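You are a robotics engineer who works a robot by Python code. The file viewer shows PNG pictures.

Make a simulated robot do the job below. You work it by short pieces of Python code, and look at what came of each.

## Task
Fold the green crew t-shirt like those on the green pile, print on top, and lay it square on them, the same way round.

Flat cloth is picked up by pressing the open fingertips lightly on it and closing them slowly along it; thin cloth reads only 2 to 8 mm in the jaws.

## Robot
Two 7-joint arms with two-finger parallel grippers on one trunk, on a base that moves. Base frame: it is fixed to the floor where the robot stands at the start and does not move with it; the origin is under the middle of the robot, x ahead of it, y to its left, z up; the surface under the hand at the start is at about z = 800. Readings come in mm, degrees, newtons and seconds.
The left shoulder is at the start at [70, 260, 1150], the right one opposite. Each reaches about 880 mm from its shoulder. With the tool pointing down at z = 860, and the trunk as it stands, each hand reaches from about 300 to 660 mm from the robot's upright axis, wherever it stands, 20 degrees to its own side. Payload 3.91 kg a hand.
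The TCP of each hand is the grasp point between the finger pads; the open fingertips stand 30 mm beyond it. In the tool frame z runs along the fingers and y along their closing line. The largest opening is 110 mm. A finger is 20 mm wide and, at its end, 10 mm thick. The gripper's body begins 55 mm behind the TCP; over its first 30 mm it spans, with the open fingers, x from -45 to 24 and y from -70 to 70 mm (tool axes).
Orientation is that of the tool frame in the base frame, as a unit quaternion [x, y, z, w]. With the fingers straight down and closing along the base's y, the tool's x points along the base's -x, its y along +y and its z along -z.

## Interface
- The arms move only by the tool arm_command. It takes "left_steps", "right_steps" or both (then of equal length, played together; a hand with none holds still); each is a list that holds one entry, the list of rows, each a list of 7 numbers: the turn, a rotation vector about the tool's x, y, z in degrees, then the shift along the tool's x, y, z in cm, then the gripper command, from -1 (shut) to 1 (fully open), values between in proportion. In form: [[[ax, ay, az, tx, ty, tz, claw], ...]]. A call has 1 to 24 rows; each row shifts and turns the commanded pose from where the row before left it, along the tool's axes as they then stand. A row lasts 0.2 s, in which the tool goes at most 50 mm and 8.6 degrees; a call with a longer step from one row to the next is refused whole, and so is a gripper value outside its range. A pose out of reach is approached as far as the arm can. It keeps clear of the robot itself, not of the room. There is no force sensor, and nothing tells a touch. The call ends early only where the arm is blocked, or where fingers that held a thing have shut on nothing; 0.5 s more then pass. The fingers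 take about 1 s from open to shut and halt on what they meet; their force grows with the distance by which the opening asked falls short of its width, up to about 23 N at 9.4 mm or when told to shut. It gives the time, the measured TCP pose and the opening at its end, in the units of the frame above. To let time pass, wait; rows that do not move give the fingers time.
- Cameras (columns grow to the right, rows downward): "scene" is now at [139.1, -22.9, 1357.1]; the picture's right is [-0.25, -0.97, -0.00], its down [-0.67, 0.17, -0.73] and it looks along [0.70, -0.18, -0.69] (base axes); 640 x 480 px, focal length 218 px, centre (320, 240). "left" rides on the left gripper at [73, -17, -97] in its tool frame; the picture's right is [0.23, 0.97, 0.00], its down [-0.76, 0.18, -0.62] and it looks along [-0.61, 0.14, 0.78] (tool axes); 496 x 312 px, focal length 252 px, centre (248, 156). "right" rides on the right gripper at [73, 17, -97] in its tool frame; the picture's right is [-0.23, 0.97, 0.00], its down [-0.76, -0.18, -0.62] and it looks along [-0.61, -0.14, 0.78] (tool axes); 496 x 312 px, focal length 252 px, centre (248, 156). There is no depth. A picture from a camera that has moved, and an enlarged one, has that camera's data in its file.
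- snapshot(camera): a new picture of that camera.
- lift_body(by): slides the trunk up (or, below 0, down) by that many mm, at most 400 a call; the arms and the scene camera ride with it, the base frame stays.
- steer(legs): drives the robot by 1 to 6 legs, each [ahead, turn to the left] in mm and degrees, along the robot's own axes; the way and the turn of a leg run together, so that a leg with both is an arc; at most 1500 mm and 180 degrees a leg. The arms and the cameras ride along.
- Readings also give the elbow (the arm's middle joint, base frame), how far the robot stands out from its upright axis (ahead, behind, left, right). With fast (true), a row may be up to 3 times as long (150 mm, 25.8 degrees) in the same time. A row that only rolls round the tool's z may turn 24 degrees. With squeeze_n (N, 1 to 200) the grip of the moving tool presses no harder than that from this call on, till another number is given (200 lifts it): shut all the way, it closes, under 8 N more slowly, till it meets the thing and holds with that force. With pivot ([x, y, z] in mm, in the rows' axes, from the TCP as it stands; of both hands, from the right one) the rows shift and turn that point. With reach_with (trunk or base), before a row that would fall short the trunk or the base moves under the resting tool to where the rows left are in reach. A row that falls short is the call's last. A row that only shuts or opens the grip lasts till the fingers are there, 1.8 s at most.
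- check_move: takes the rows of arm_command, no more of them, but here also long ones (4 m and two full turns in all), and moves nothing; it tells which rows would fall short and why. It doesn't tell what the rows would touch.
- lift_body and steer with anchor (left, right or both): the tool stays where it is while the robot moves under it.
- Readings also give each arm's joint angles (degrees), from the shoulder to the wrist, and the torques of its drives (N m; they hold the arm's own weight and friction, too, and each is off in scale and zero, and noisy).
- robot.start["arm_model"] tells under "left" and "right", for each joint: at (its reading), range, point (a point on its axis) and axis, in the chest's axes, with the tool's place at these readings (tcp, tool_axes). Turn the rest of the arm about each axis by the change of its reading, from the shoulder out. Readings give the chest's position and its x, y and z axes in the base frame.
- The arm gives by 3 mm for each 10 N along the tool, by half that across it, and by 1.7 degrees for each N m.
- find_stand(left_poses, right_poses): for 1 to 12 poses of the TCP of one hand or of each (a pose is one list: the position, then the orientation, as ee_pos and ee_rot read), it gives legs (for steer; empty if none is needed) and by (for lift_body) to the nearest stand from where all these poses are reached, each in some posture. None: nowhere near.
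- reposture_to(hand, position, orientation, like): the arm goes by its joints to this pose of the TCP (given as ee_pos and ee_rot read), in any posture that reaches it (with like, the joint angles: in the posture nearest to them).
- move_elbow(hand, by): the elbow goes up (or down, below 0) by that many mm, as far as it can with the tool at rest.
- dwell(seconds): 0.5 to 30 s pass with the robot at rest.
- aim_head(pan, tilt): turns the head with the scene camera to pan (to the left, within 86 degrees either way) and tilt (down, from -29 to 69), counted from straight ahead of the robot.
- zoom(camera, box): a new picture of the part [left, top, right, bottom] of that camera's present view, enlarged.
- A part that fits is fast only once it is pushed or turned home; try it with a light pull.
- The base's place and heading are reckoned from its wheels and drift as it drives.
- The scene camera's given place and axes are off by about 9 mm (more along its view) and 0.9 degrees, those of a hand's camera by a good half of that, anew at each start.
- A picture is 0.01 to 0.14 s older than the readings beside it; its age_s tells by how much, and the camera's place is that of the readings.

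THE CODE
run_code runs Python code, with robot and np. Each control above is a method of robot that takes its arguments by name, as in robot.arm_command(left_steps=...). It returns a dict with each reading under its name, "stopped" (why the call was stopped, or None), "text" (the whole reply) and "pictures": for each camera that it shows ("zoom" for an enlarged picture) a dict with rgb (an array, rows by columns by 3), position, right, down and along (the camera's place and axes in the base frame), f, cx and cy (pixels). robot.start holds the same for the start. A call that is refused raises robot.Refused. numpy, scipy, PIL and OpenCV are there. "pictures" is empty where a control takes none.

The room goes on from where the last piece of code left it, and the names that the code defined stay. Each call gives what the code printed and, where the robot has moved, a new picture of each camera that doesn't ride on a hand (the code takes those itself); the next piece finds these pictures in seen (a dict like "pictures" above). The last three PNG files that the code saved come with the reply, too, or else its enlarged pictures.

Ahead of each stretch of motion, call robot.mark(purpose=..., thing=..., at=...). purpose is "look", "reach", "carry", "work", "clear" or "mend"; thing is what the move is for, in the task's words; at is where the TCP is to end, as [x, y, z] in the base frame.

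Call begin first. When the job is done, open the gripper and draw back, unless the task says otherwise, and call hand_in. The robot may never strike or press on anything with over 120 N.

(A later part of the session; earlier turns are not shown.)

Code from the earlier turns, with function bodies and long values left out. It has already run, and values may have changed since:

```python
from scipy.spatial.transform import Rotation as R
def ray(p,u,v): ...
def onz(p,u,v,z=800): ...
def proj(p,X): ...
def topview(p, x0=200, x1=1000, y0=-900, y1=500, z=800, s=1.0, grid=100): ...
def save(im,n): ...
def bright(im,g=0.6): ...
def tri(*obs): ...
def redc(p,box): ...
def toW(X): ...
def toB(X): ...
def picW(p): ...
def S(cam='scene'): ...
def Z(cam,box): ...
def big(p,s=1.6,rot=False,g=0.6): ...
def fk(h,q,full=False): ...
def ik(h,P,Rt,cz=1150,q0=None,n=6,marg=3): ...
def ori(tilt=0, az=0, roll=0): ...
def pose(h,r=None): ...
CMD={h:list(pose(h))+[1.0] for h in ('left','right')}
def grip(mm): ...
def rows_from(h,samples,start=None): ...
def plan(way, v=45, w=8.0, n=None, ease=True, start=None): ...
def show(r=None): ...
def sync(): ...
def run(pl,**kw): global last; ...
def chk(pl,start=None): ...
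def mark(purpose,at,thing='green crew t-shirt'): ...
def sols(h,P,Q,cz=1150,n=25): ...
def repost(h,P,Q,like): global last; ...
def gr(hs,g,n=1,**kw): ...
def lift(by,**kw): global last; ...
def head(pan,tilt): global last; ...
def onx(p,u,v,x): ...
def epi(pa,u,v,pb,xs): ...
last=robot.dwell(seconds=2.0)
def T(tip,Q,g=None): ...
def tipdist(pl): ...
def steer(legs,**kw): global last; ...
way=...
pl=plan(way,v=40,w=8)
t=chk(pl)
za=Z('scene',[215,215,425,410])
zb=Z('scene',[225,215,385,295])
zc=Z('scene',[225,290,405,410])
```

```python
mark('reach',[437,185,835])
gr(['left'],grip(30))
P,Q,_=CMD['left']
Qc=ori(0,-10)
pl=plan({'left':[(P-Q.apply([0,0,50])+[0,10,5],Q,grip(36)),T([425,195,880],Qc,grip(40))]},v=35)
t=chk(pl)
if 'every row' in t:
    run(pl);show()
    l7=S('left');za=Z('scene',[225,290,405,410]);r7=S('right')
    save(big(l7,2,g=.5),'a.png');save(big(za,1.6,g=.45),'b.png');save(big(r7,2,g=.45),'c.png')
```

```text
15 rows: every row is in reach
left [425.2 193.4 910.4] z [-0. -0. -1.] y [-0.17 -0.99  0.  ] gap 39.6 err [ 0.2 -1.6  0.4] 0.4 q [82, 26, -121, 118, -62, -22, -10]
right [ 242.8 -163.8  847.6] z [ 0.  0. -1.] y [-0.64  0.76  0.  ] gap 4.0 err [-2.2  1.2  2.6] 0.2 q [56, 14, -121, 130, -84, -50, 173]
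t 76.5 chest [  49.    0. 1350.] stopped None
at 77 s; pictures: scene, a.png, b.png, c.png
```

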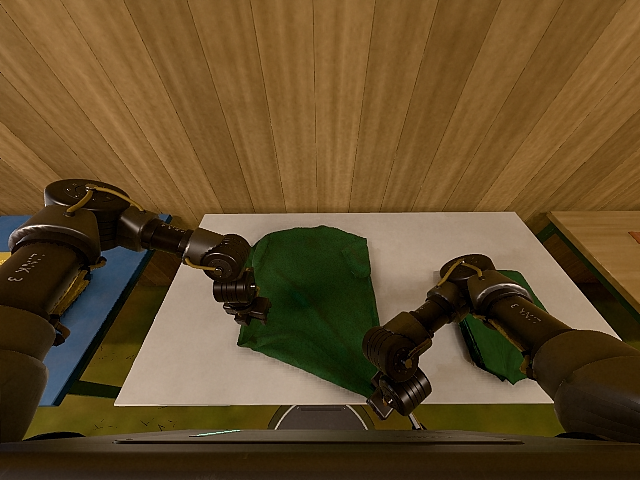

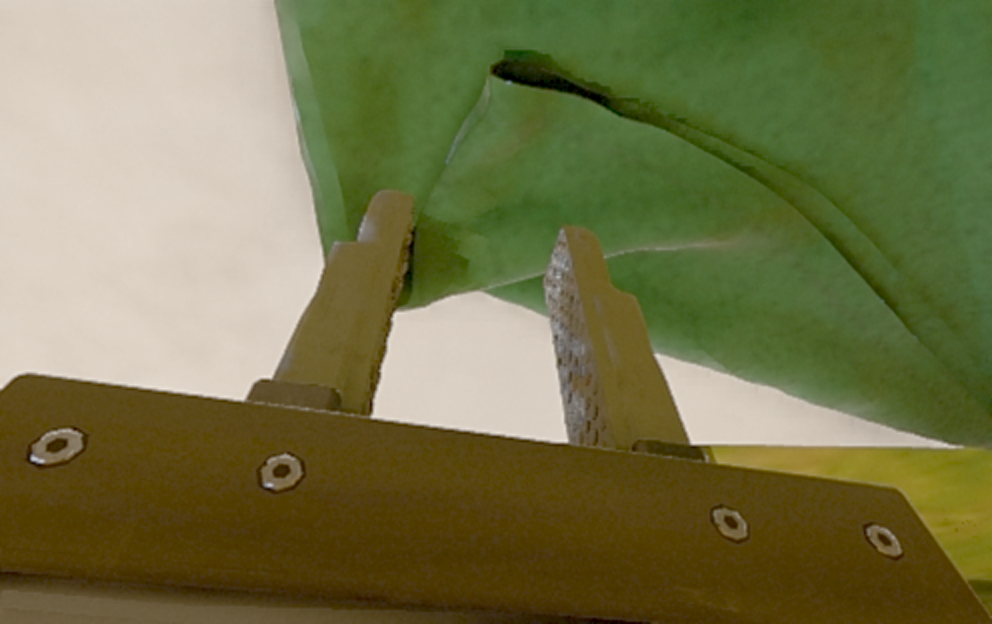

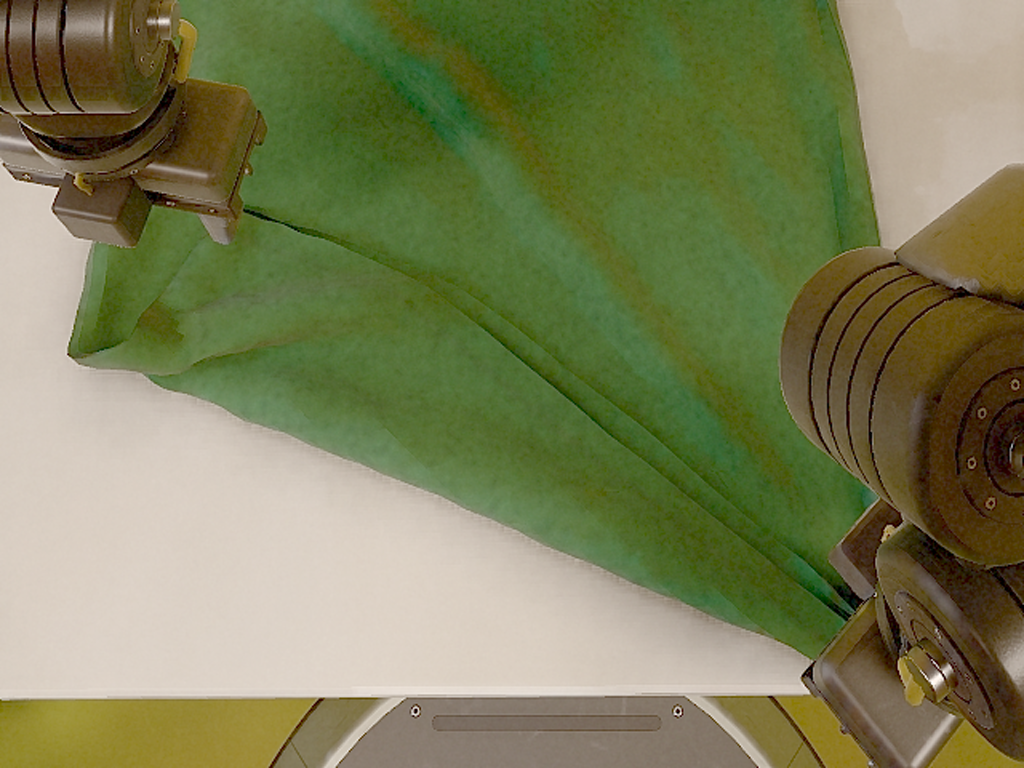

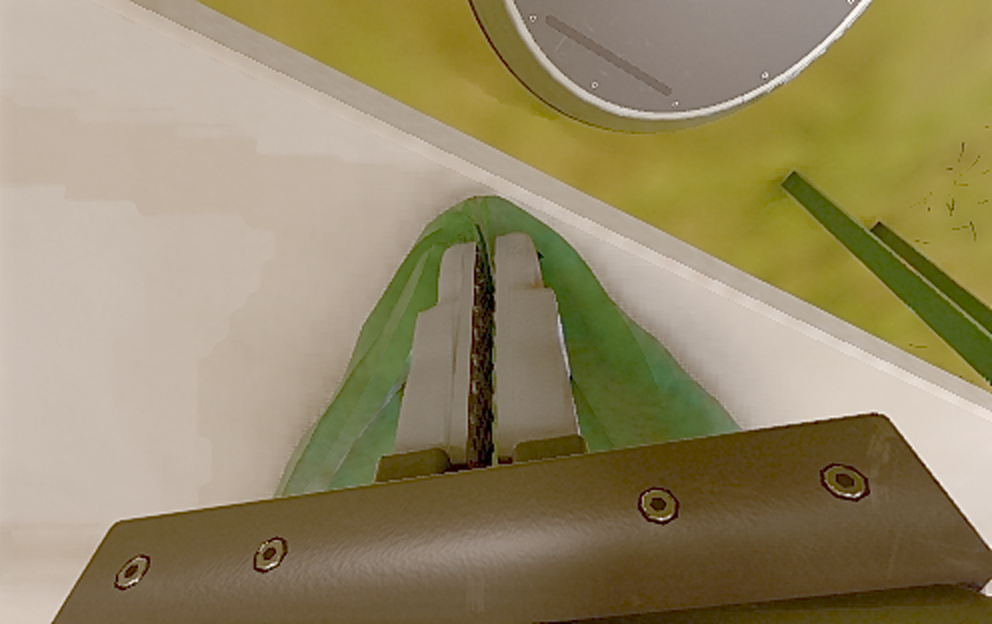

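```python
zl=Z('left',[190,10,330,110]);save(big(zl,2,g=.45),'a.png')
print(tri((l7,492/2,72/2),(zc,252/1.8,233/1.8)))
print(tri((l7,793/2,205/2),(za,432/1.6,288/1.6)))
for a in [(492,72),(445,165),(620,112),(418,215)]: print(a,onz(l7,a[0]/2,a[1]/2,808).round())
for a in [(276,0),(320,245)]: print('edge',a,onz(l7,a[0]/2,a[1]/2,802).round())
for a in [(700,446),(985,446)]: print('table edge',a,onz(l7,a[0]/2,a[1]/2,799).round())
for a in [(200,0),(990,385)]: print('table edge r',a,onz(r7,a[0]/2,a[1]/2,799).round())
```

```text
(array([454.3, 192.5, 807.5]), [4.1, 4.1])
(array([408. ,  62.8, 808.6]), [1.1, 1.1])
(492, 72) [453. 196. 808.]
(445, 165) [416. 214. 808.]
(620, 112) [441. 146. 808.]
(418, 215) [393. 226. 808.]
edge (276, 0) [470. 273. 802.]
edge (320, 245) [371. 273. 802.]
table edge (700, 446) [225.  44. 799.]
table edge (985, 446) [ 236. -148.  799.]
table edge r (200, 0) [ 225. -254.  799.]
table edge r (990, 385) [220.  58. 799.]
at 77 s; pictures: a.png
```

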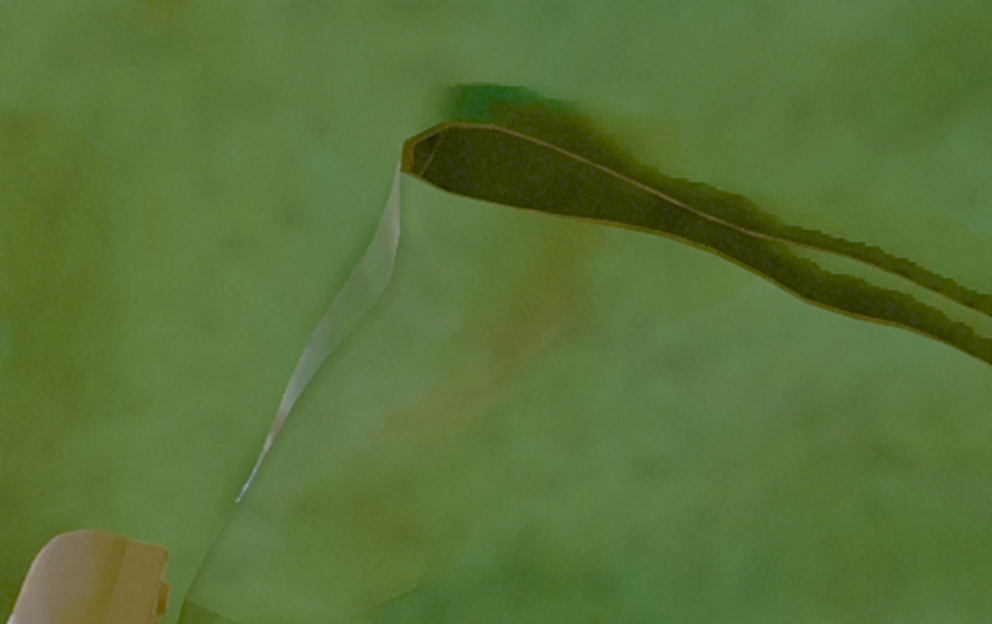

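```python
Qc=ori(0,-24)
pl=plan({'left':[T([436,191,830],Qc,grip(40)),T([436,191,805],Qc,grip(40))]},v=30)
run(pl);show()
l8=S('left')
def pinch(hs,g0,n=4):
    run({h:[(CMD[h][0],CMD[h][1],grip(g)) for g in np.linspace(g0,0,n+1)[1:]] for h in hs})
pinch(['left'],40,3);show()
l9=S('left')
save(np.vstack([big(l8,1.8,g=.5),big(l9,1.8,g=.5)]),'a.png')
```

```text
left [436.2 189.2 835. ] z [-0.  0. -1.] y [-0.41 -0.91 -0.  ] gap 39.6 err [ 0.2 -1.8 -0. ] 0.3 q [74, 23, -125, 105, -54, -24, -35]
right [ 243.  -163.8  847.6] z [ 0.  0. -1.] y [-0.64  0.76  0.  ] gap 4.0 err [-2.   1.2  2.6] 0.2 q [56, 14, -121, 130, -84, -50, 173]
t 77.7 chest [  49.    0. 1350.] stopped None
left [435.7 189.5 835.5] z [-0. -0. -1.] y [-0.41 -0.91  0.  ] gap 3.4 err [-0.3 -1.5  0.5] 0.2 q [74, 23, -124, 105, -53, -24, -35]
right [ 242.8 -164.   847.5] z [ 0.  0. -1.] y [-0.64  0.76  0.  ] gap 4.0 err [-2.2  1.   2.5] 0.2 q [56, 14, -121, 130, -84, -50, 173]
t 84.6 chest [  49.    0. 1350.] stopped None
at 85 s; pictures: scene, a.png
```

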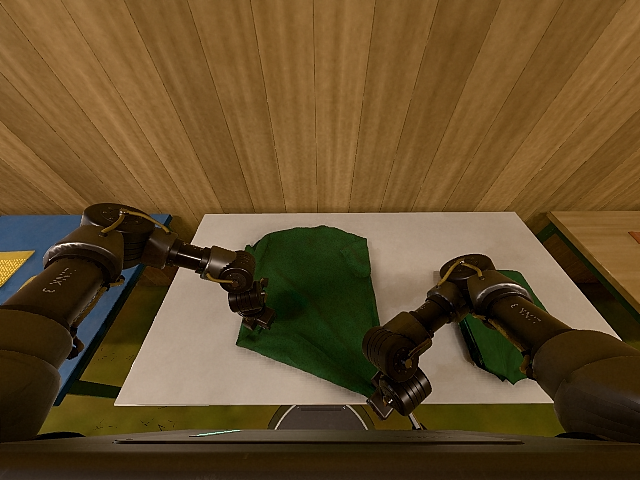

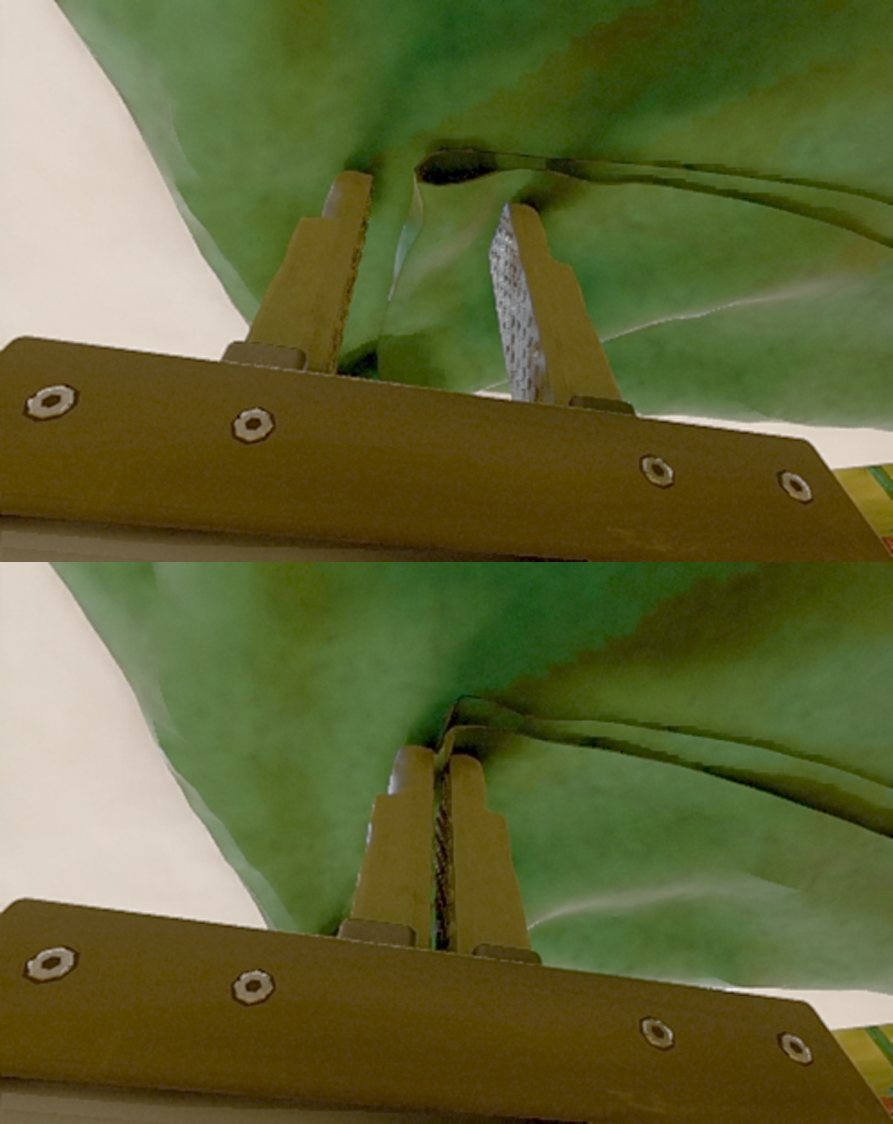

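```python
mark('work',[245,260,845])
pl=plan({'left':[T([425,200,860],ori(0,-20)),T([360,232,895],ori(8,-12))]},v=30)
run(pl);show()
za=Z('scene',[215,270,405,410]);save(big(za,1.7,g=.45),'a.png');l8=S('left');save(big(l8,2,g=.5),'b.png')
```

```text
left [355.7 232.1 924.6] z [ 0.14 -0.03 -0.99] y [-0.21 -0.98  0.  ] gap 3.3 err [-0.2 -0.8 -0.1] 0.1 q [80, 30, -128, 137, -64, -44, 0]
right [ 243.  -163.8  847.6] z [ 0.  0. -1.] y [-0.64  0.76  0.  ] gap 4.0 err [-2.   1.2  2.6] 0.2 q [56, 14, -121, 130, -84, -50, 173]
t 86.2 chest [  49.    0. 1349.] stopped None
at 87 s; pictures: scene, a.png, b.png
```

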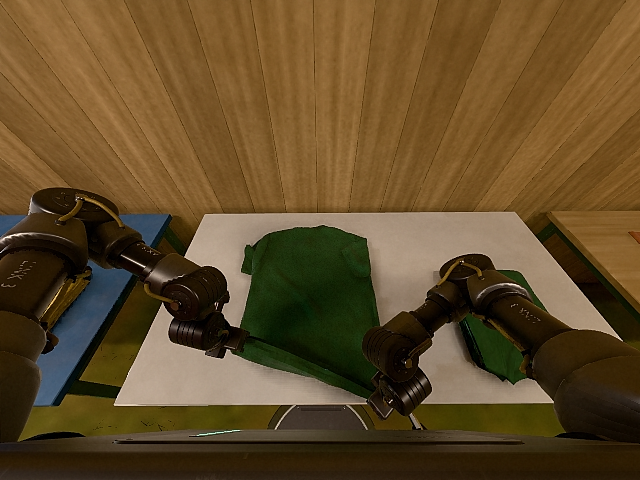

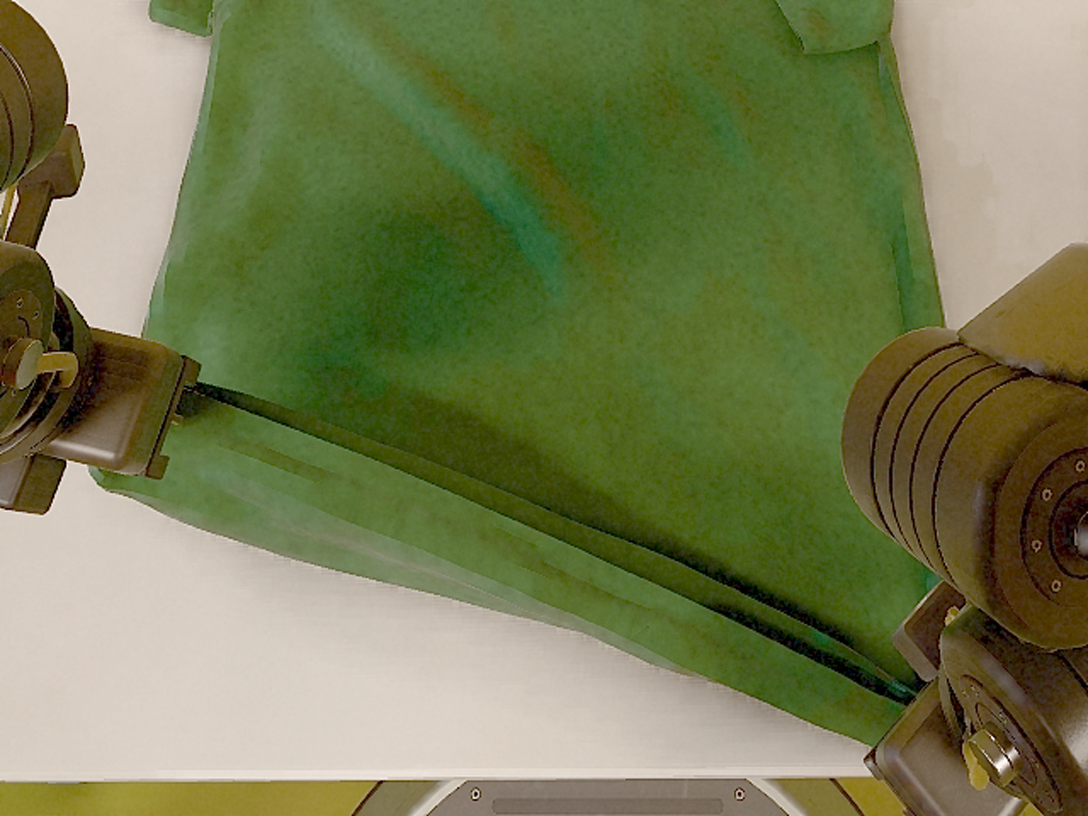

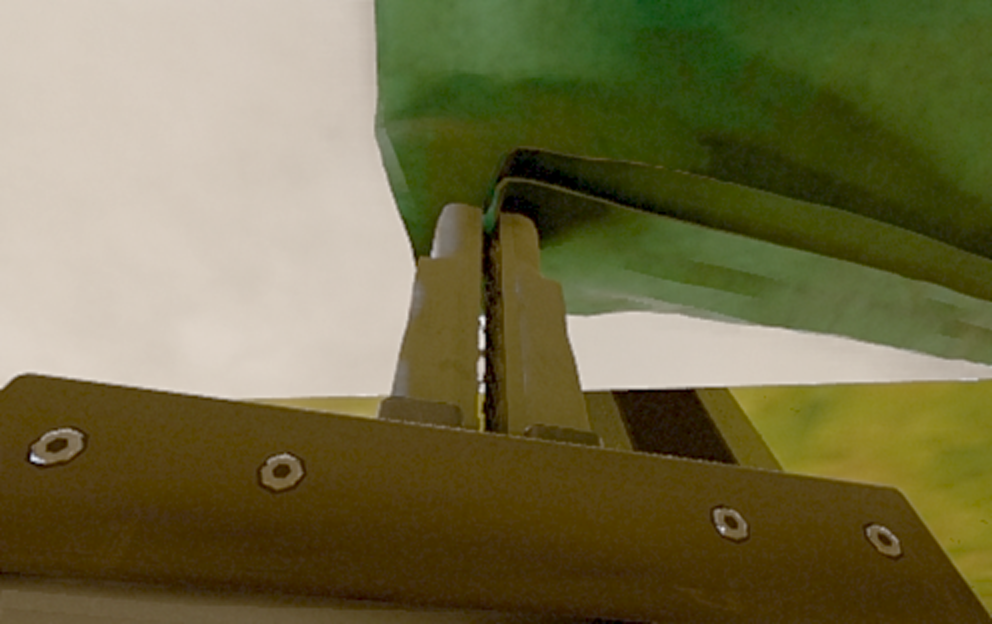

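```python
pl=plan({'left':[T([290,252,868],ori(15,-8)),T([246,258,820],ori(22,-5))]},v=25)
t=chk(pl)
if 'every row' in t:
    run(pl);show()
    za=Z('scene',[205,215,435,420]);save(bright(topview(za,180,950,-350,450,z=803,s=1.3),.5),'a.png');l8=S('left');save(big(l8,2,g=.5),'b.png')
```

```text
8 rows: left hand would fall short: row 5, 6, 7, 8 (row 5: joint 3, 4, 5 at its end (1 is at the shoulder); short by 22.0 mm and 3.0 degrees; another posture of the arm reaches the last pose; with reach_with the robot looks for a place from which the rows are in reach)
at 87 s; pictures: scene
```

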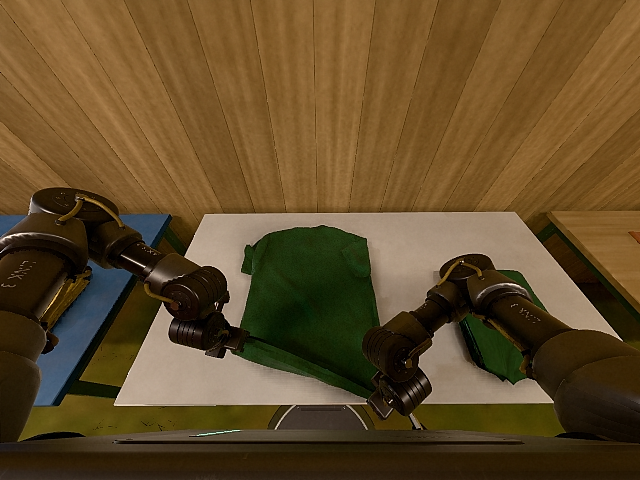

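```python
def lean(fwd=0,left=0,az=0):
    # tool down with camera toward azimuth az, then fingers leaned forward / to the left
    return R.from_rotvec(np.radians([left,-fwd,0]))*ori(0,az)
print(lean(20,0).apply([0,0,1]),lean(0,20).apply([0,0,1]))
for f,l in ((0,0),(10,-20),(20,-25),(0,-25),(15,20)):
    print(f,l);chk(plan({'left':[T([290,252,868],lean(f*.7,l*.7,-8)),T([246,258,820],lean(f,l,-5))]},v=25))
```

```text
[ 0.34202014  0.         -0.93969262] [ 0.          0.34202014 -0.93969262]
0 0
7 rows: every row is in reach
10 -20
7 rows: every row is in reach
20 -25
8 rows: every row is in reach
0 -25
7 rows: every row is in reach
15 20
7 rows: left hand would fall short: row 4, 5, 6, 7 (row 4: joint 3, 5 at its end (1 is at the shoulder); short by 21.0 mm and 4.0 degrees; another posture of the arm reaches the last pose; with reach_with the robot looks for a place from which the rows are in reach)
at 87 s; pictures: scene
```

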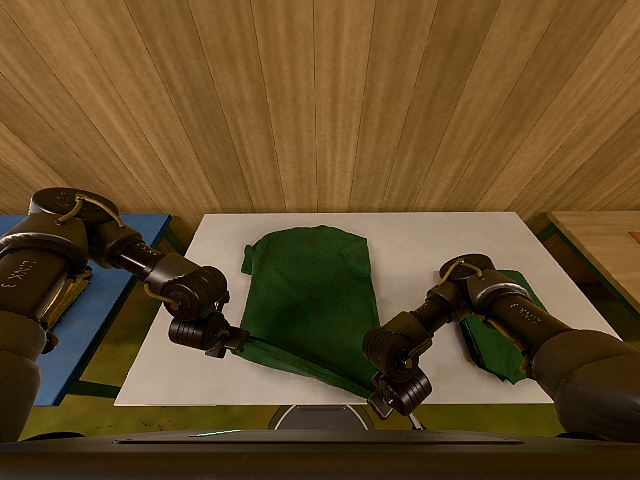

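```python
f,l=20,-25
run(plan({'left':[T([290,252,868],lean(f*.7,l*.7,-8)),T([246,258,820],lean(f,l,-5))]},v=25));show()
def top(name='a.png',box=[205,215,435,420],x0=160,x1=950,y0=-380,y1=450,s=1.25):
    p=Z('scene',box);save(bright(topview(p,x0,x1,y0,y1,z=803,s=s),.5),name);return p
za=top();l8=S('left');save(big(l8,2,g=.5),'b.png')
```

```text
left [236.9 269.6 844.6] z [ 0.33 -0.41 -0.85] y [-0.15 -0.91  0.38] gap 3.3 err [ 0.8 -0.8 -0.8] 0.1 q [16, 67, -105, 129, 24, -34, -107]
right [ 243.  -163.9  847.3] z [-0.  0. -1.] y [-0.64  0.76  0.  ] gap 4.0 err [-2.   1.1  2.3] 0.3 q [56, 14, -121, 130, -84, -50, 173]
t 89.1 chest [  49.    0. 1350.] stopped None
at 90 s; pictures: scene, a.png, b.png
```

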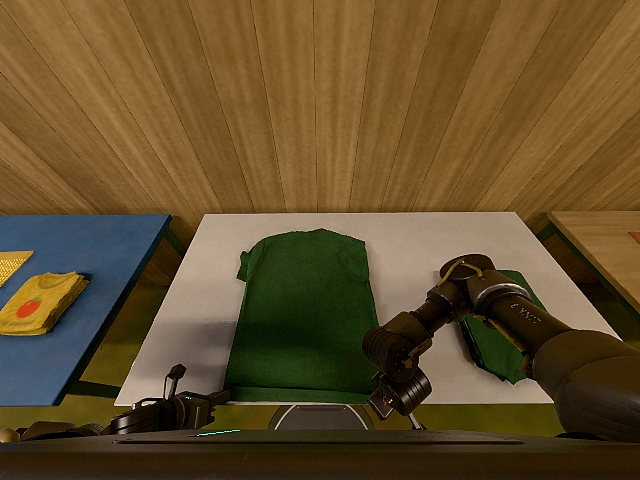

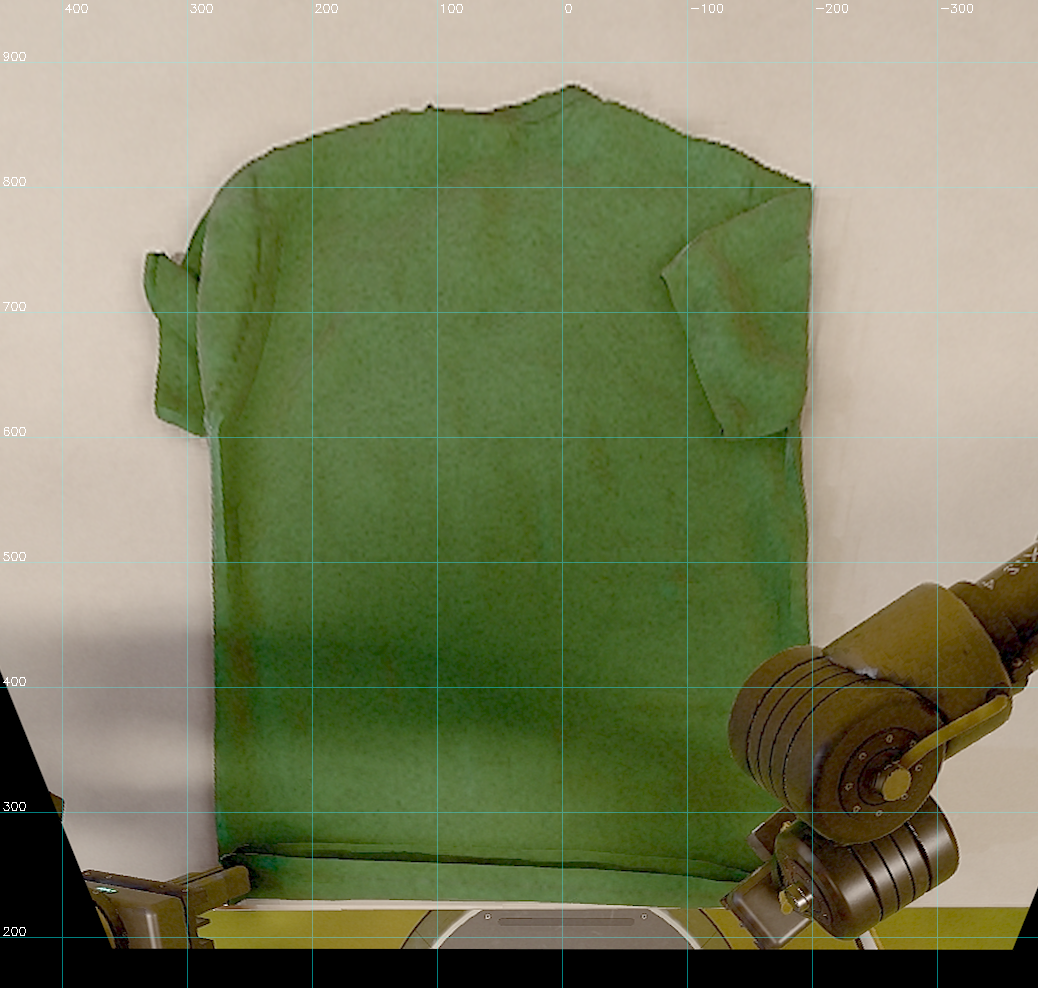

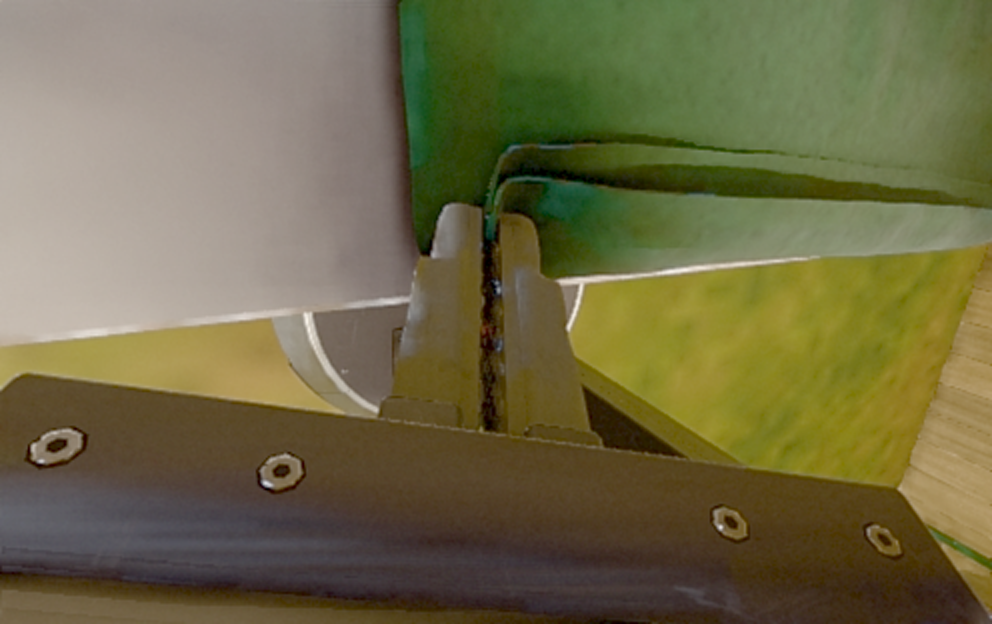

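```python
mark('clear',[300,300,950])
Ql=CMD['left'][1];Qr=CMD['right'][1]
run(plan({'left':[T([244,258,838],Ql)],'right':[T([245,-165,836],Qr)]},v=12))
gr(['left','right'],grip(40))
pl=plan({'left':[T([245,285,880],lean(15,-25,-5),grip(45)),T([330,335,920],lean(10,-15,-5),grip(45))],'right':[T([255,-185,880],ori(0,0,130),grip(45)),T([310,-250,920],ori(0,0,90),grip(45))]},v=35)
t=chk(pl)
if 'every row' in t:
    run(pl);show();za=top()
```

```text
8 rows: every row is in reach
left [325.3 342.6 943.6] z [ 0.17 -0.26 -0.95] y [-0.11 -0.96  0.25] gap 44.2 err [ 0.4 -0.2 -4.9] 0.3 q [51, 78, -93, 138, -44, -32, -55]
right [ 310.6 -249.6  932.9] z [-0.  0. -1.] y [-1. -0.  0.] gap 45.0 err [  0.6   0.4 -17.1] 0.2 q [79, 32, -126, 142, -69, -38, 106]
t 94.2 chest [  49.    0. 1349.] stopped None
at 94 s; pictures: scene, a.png
```

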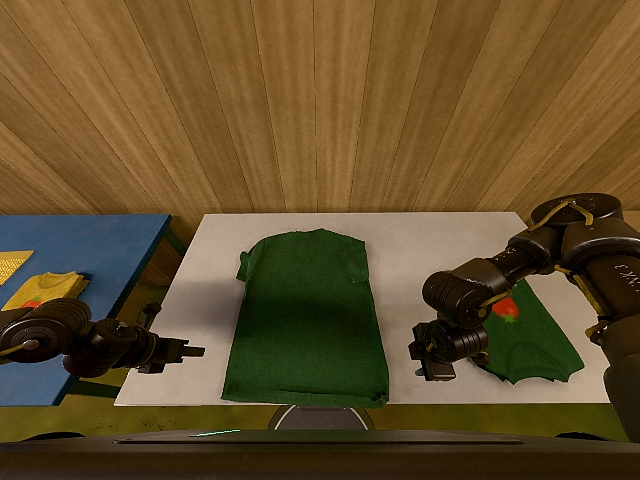

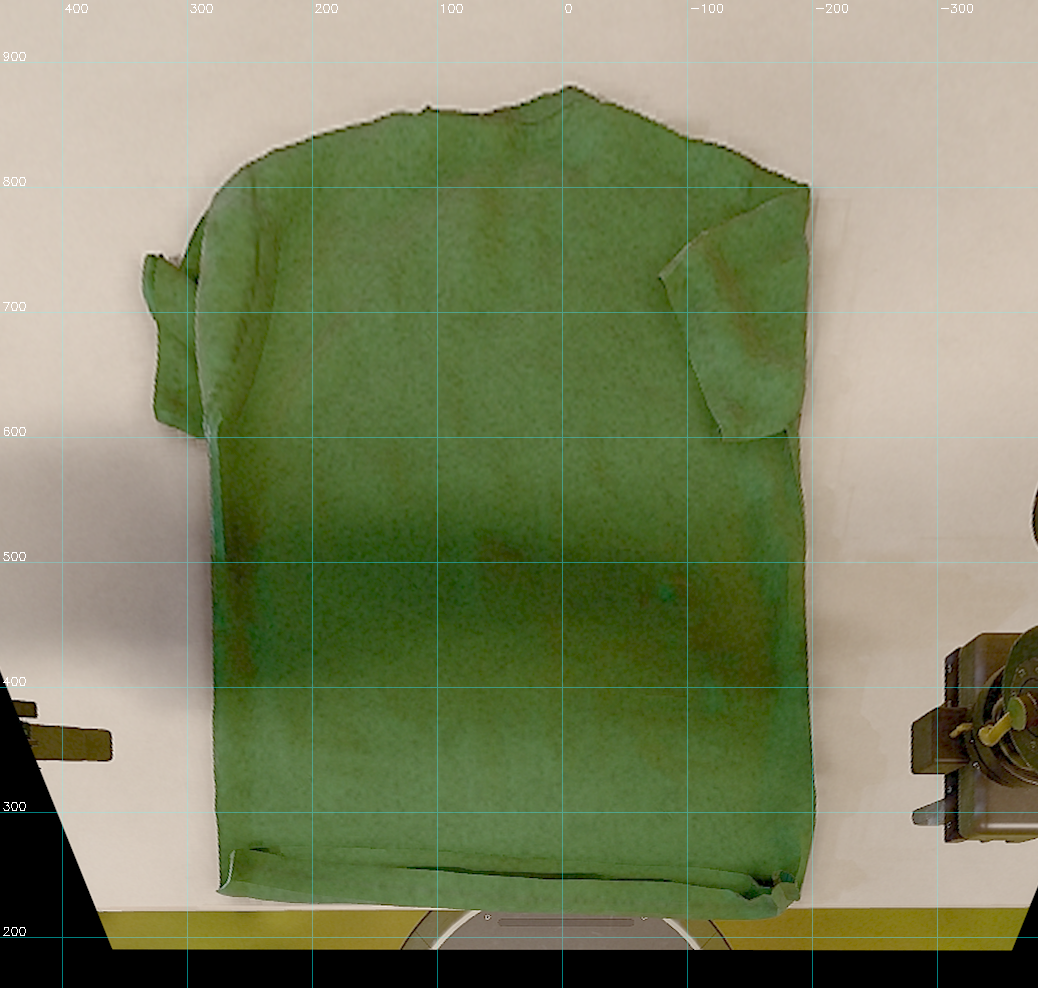

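```python
za=Z('scene',[215,365,315,425]);zb=Z('scene',[305,365,405,425])
save(np.vstack([big(za,1.6,g=.4)[100:650],big(zb,1.6,g=.4)[100:650]]),'a.png')
l8=S('left');r8=S('right');save(np.vstack([big(l8,1.8,g=.5),big(r8,1.8,g=.5)]),'b.png')
print(toW(seen['scene']['position']))
print(robot.check_move(right_steps=[[[0,0,0,0,0,0,0]]]))
```

```text
[1.83823071e+02 4.10790773e-01 1.54630000e+03]
{'stopped': None, 'text': 'every row is in reach', 'every row is in reach': '', 'pictures': {}}
at 94 s; pictures: scene, a.png, b.png
```

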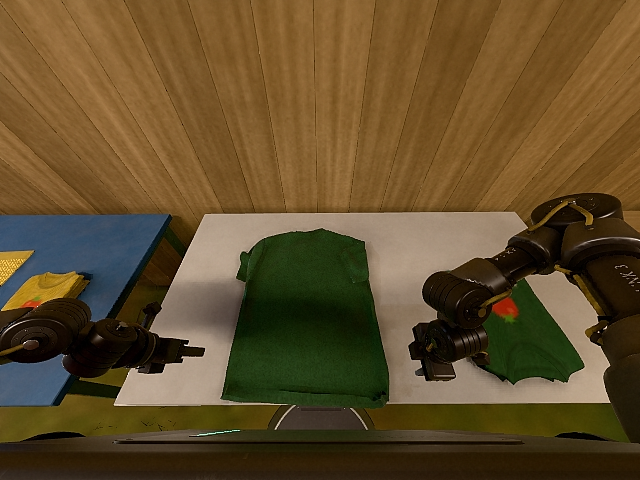

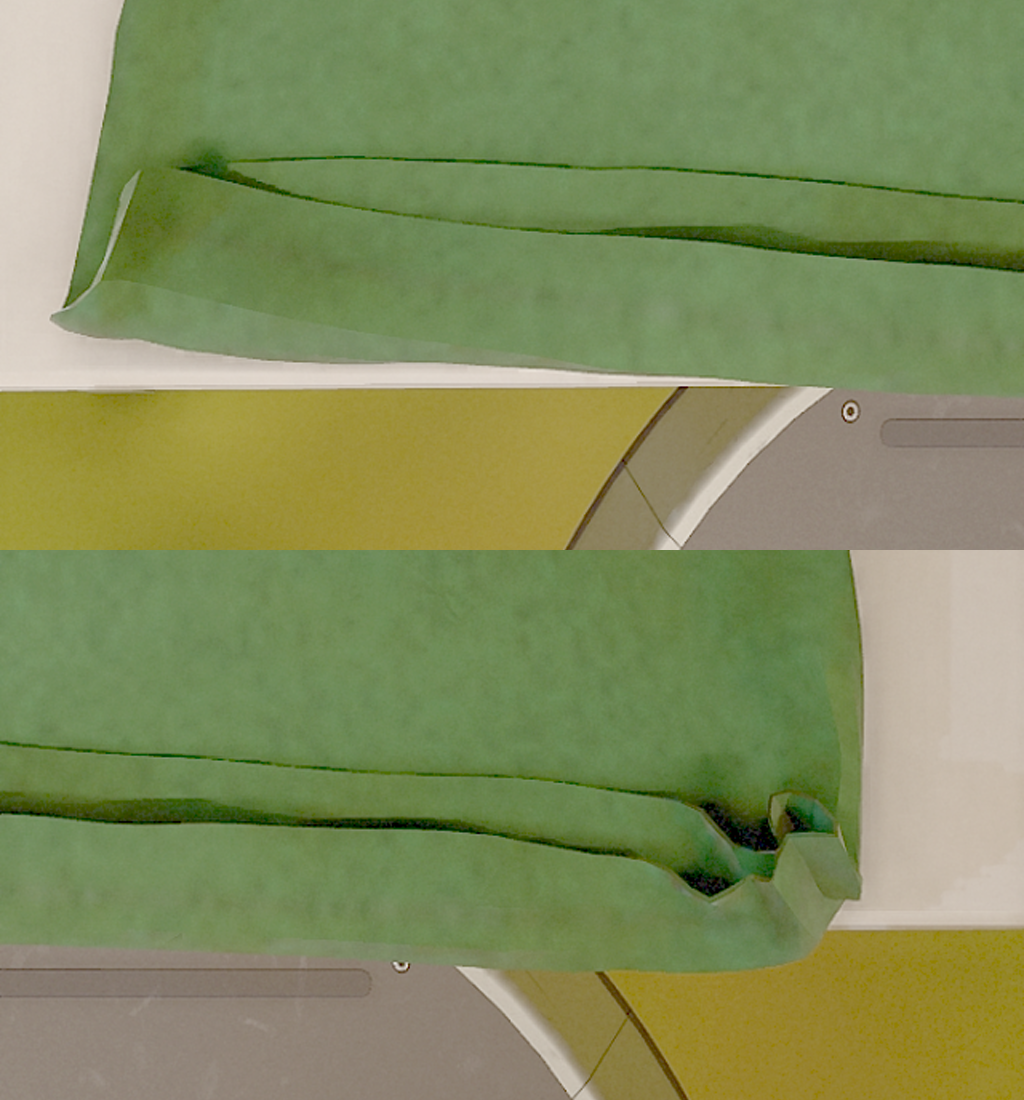

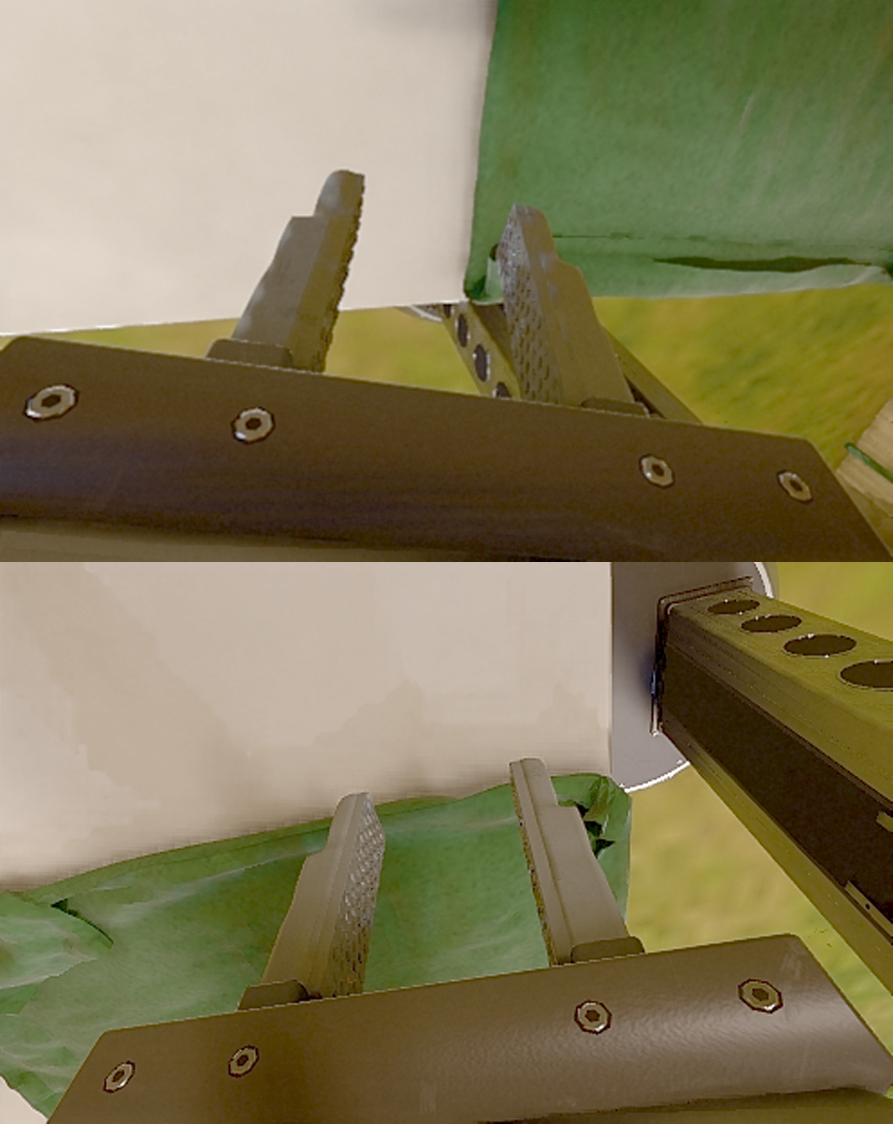

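```python
for a in [(680,800),(735,850),(770,795),(710,897),(600,970),(860,898)]: print(a,onz(zb,a[0]/1.6,(a[1]-450)/1.6,808).round())
head(0,55);show()
Qv=ori(0,0)
way={'right':[T([290,-175,870],ori(0,0,35),grip(10)),T([272,-152,806],Qv,-1),T([215,-150,805],Qv),T([215,0,805],Qv),T([218,262,805],Qv)]}
chk(plan(way))
way={'right':[T([290,-175,870],ori(0,0,35),grip(10)),T([272,-152,806],Qv,-1),T([215,-150,805],Qv),T([215,0,805],lean(0,10)),T([218,262,805],lean(0,15))]}
chk(plan(way))
```

```text
(680, 800) [ 251. -144.  808.]
(735, 850) [ 240. -157.  808.]
(770, 795) [ 252. -168.  808.]
(710, 897) [ 230. -148.  808.]
(600, 970) [ 214. -117.  808.]
(860, 898) [ 229. -188.  808.]
left [325.7 342.2 943.4] z [ 0.17 -0.26 -0.95] y [-0.11 -0.96  0.25] gap 44.2 err [ 0.8 -0.6 -5.1] 0.3 q [51, 78, -93, 138, -44, -32, -55]
right [ 311.  -249.8  932.7] z [-0.01  0.   -1.  ] y [-1.    0.    0.01] gap 45.0 err [  1.    0.2 -17.3] 0.5 q [79, 32, -126, 142, -69, -38, 106]
t 95.3 chest [  49.    0. 1349.] stopped None
23 rows: right hand would fall short: row 18, 19, 20, 21, 22, 23 (row 18: the arm would meet the robot's body; short by 22.0 mm and 0.0 degrees; no clear posture reaches the last pose from here; with reach_with the robot looks for a place from which the rows are in reach)
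23 rows: right hand would fall short: row 20, 21, 22, 23 (row 20: the arm would meet the robot's body; short by 19.0 mm and 0.0 degrees; no clear posture reaches the last pose from here; it does with the tool turned by [29.0, -8.0, 0.0] degrees about the base axes; with reach_with the robot looks for a place from which the rows are in reach)
at 95 s; pictures: scene
```

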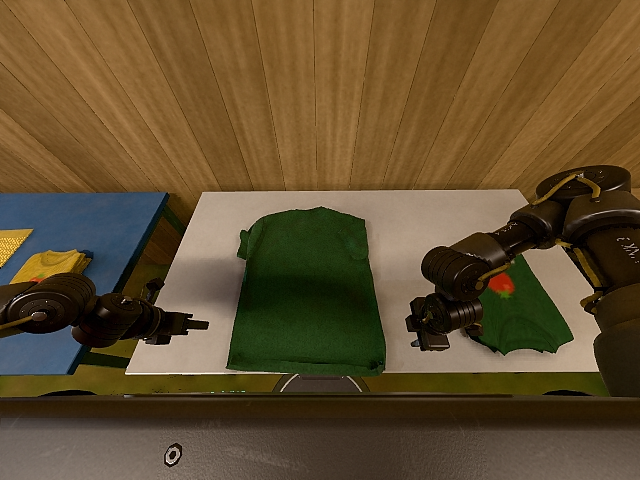

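```python
sync()
def offs(way,d):
    return {h:[(np.array(p)+d,q,g) for p,q,g in ws] for h,ws in way.items()}
sweep={'right':[T([290,-175,870],ori(0,0,35),grip(10)),T([272,-152,806],Qv,-1),T([215,-150,805],Qv),T([215,0,805],Qv),T([218,262,805],lean(0,10))]}
foldL={'right':[T([300,0,880],lean(0,10)),T([248,265,800],lean(0,10)),T([248,200,880],lean(0,20)),T([248,105,815],lean(0,35))],
       'left':[T([560,330,900],lean(15,0)),T([690,390,800],lean(22,0)),T([690,250,980],lean(22,0)),T([690,0,820],lean(25,0))]}
for dx,dz in ((60,0),(100,0),(100,100),(140,100)):
    print('base back',dx,'trunk down',dz)
    chk(plan(offs(sweep,np.array([dx,0,dz]))));chk(plan(offs(foldL,np.array([dx,0,dz]))))
```

```text
base back 60 trunk down 0
23 rows: right hand would fall short: row 20, 21, 22, 23 (row 20: the arm would meet the robot's body; short by 41.0 mm and 2.0 degrees; no clear posture reaches the last pose from here; it does with the tool turned by [29.0, -8.0, 0.0] degrees about the base axes; with reach_with the robot looks for a place from which the rows are in reach)
31 rows: right hand would fall short: row 13, 14, 15, 16, 17 (row 13: the arm would meet the robot's body; short by 46.0 mm and 0.0 degrees; another posture of the arm reaches the last pose; with reach_with the robot looks for a place from which the rows are in reach)
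base back 100 trunk down 0
23 rows: right hand would fall short: row 20, 21, 22, 23 (row 20: the arm would meet the robot's body; short by 15.0 mm and 1.0 degrees; no clear posture reaches the last pose from here; it does with the tool turned by [29.0, -8.0, 0.0] degrees about the base axes; with reach_with the robot looks for a place from which the rows are in reach)
31 rows: left hand would fall short: row 14, 23, 24 (row 14: joint 3 at its end (1 is at the shoulder); short by 4.0 mm and 0.0 degrees; the last pose is in reach with the trunk moved by -100.0 mm; with reach_with the robot looks for a place from which the rows are in reach)
right hand would fall short: row 13, 14, 15, 16, 17 (row 13: the arm would meet the robot's body; short by 36.0 mm and 0.0 degrees; another posture of the arm reaches the last pose; with reach_with the robot looks for a place from which the rows are in reach)
base back 100 trunk down 100
23 rows: right hand would fall short: row 20, 21, 22, 23 (row 20: the arm would meet the robot's body; short by 4.0 mm and 0.0 degrees; no clear posture reaches the last pose from here; it does with the tool turned by [29.0, -8.0, 0.0] degrees about the base axes; with reach_with the robot looks for a place from which the rows are in reach)
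31 rows: right hand would fall short: row 13, 14, 15, 16, 17 (row 13: joint 2 at its end (1 is at the shoulder); short by 23.0 mm and 0.0 degrees; another posture of the arm reaches the last pose; with reach_with the robot looks for a place from which the rows are in reach)
base back 140 trunk down 100
23 rows: right hand would fall short: row 21, 22, 23 (row 21: the arm would meet the robot's body; short by 25.0 mm and 1.0 degrees; no clear posture reaches the last pose from here; it does with the tool turned by [29.0, -8.0, 0.0] degrees about the base axes; with reach_with the robot looks for a place from which the rows are in reach)
31 rows: left hand would fall short: row 23, 24 (row 23: the arm is stretched; short by 20.0 mm and 0.0 degrees; the last pose is in reach with the trunk moved by -100.0 mm; with reach_with the robot looks for a place from which the rows are in reach)
right hand would fall short: row 13, 14, 15, 16 (row 13: the arm would meet the robot's body; short by 14.0 mm and 0.0 degrees; another posture of the arm reaches the last pose; with reach_with the robot looks for a place from which the rows are in reach)
at 95 s; pictures: scene
```

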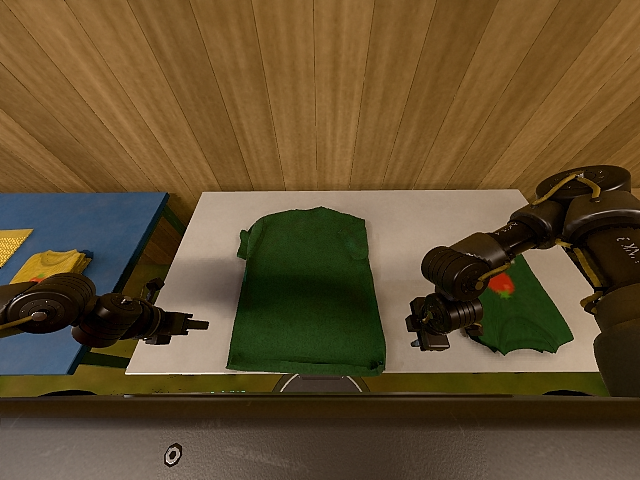

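```python
mark('mend',[215,60,835])
pl=plan({'right':[T([292,-180,860],ori(0,0,35),-1),T([276,-150,820],Qv,-1)]})
run(pl);show()
r9=S('right');save(big(r9,2,g=.45),'a.png')
```

```text
left [325.7 342.4 943.3] z [ 0.17 -0.26 -0.95] y [-0.11 -0.96  0.25] gap 44.2 err [ 0.   0.2 -0.1] 0.0 q [51, 78, -93, 138, -44, -32, -55]
right [ 275.5 -149.2  850. ] z [ 0.01  0.   -1.  ] y [ 0. -1. -0.] gap 0.0 err [-0.5  0.8 -0. ] 0.5 q [64, 11, -126, 127, -72, -45, 26]
t 98.3 chest [4.90e+01 1.00e+00 1.35e+03] stopped None
at 98 s; pictures: scene, a.png
```

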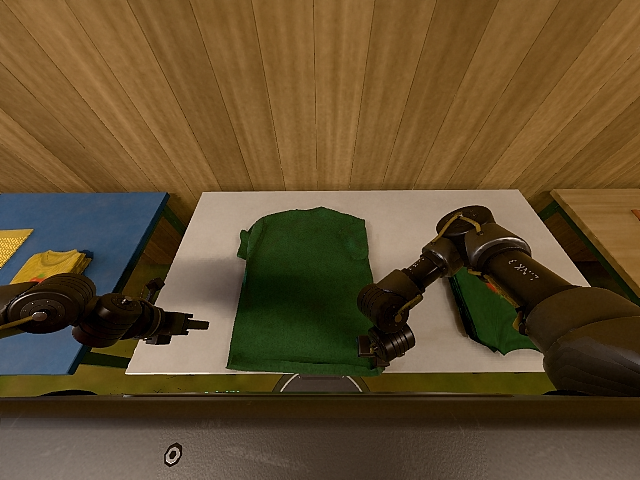

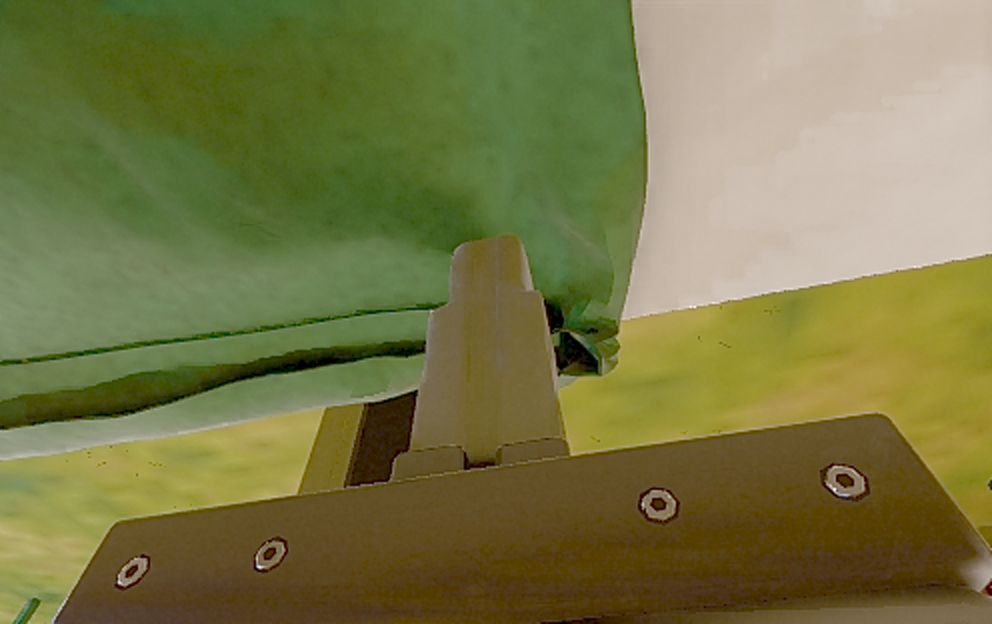

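```python
print(onz(r9,555/2,320/2,808).round(),onz(r9,615/2,330/2,808).round())
pl=plan({'right':[T([272,-158,805],Qv),T([206,-158,804],Qv)]},v=16)
t=chk(pl)
if 'every row' in t:
    run(pl);show()
    r9=S('right');save(big(r9,2,g=.45),'a.png');za=top('b.png')
```

```text
[ 233. -160.  808.] [ 223. -181.  808.]
7 rows: every row is in reach
left [325.7 342.1 943.5] z [ 0.17 -0.26 -0.95] y [-0.11 -0.96  0.25] gap 44.2 err [ 0.  -0.1  0.1] 0.0 q [51, 78, -93, 138, -44, -32, -55]
right [ 205.5 -158.   834.2] z [ 0.  0. -1.] y [ 0. -1. -0.] gap 0.0 err [-0.5 -0.   0.2] 0.4 q [58, 2, -137, 130, -75, -55, 44]
t 100.2 chest [  49.    0. 1350.] stopped None
at 100 s; pictures: scene, a.png, b.png
```

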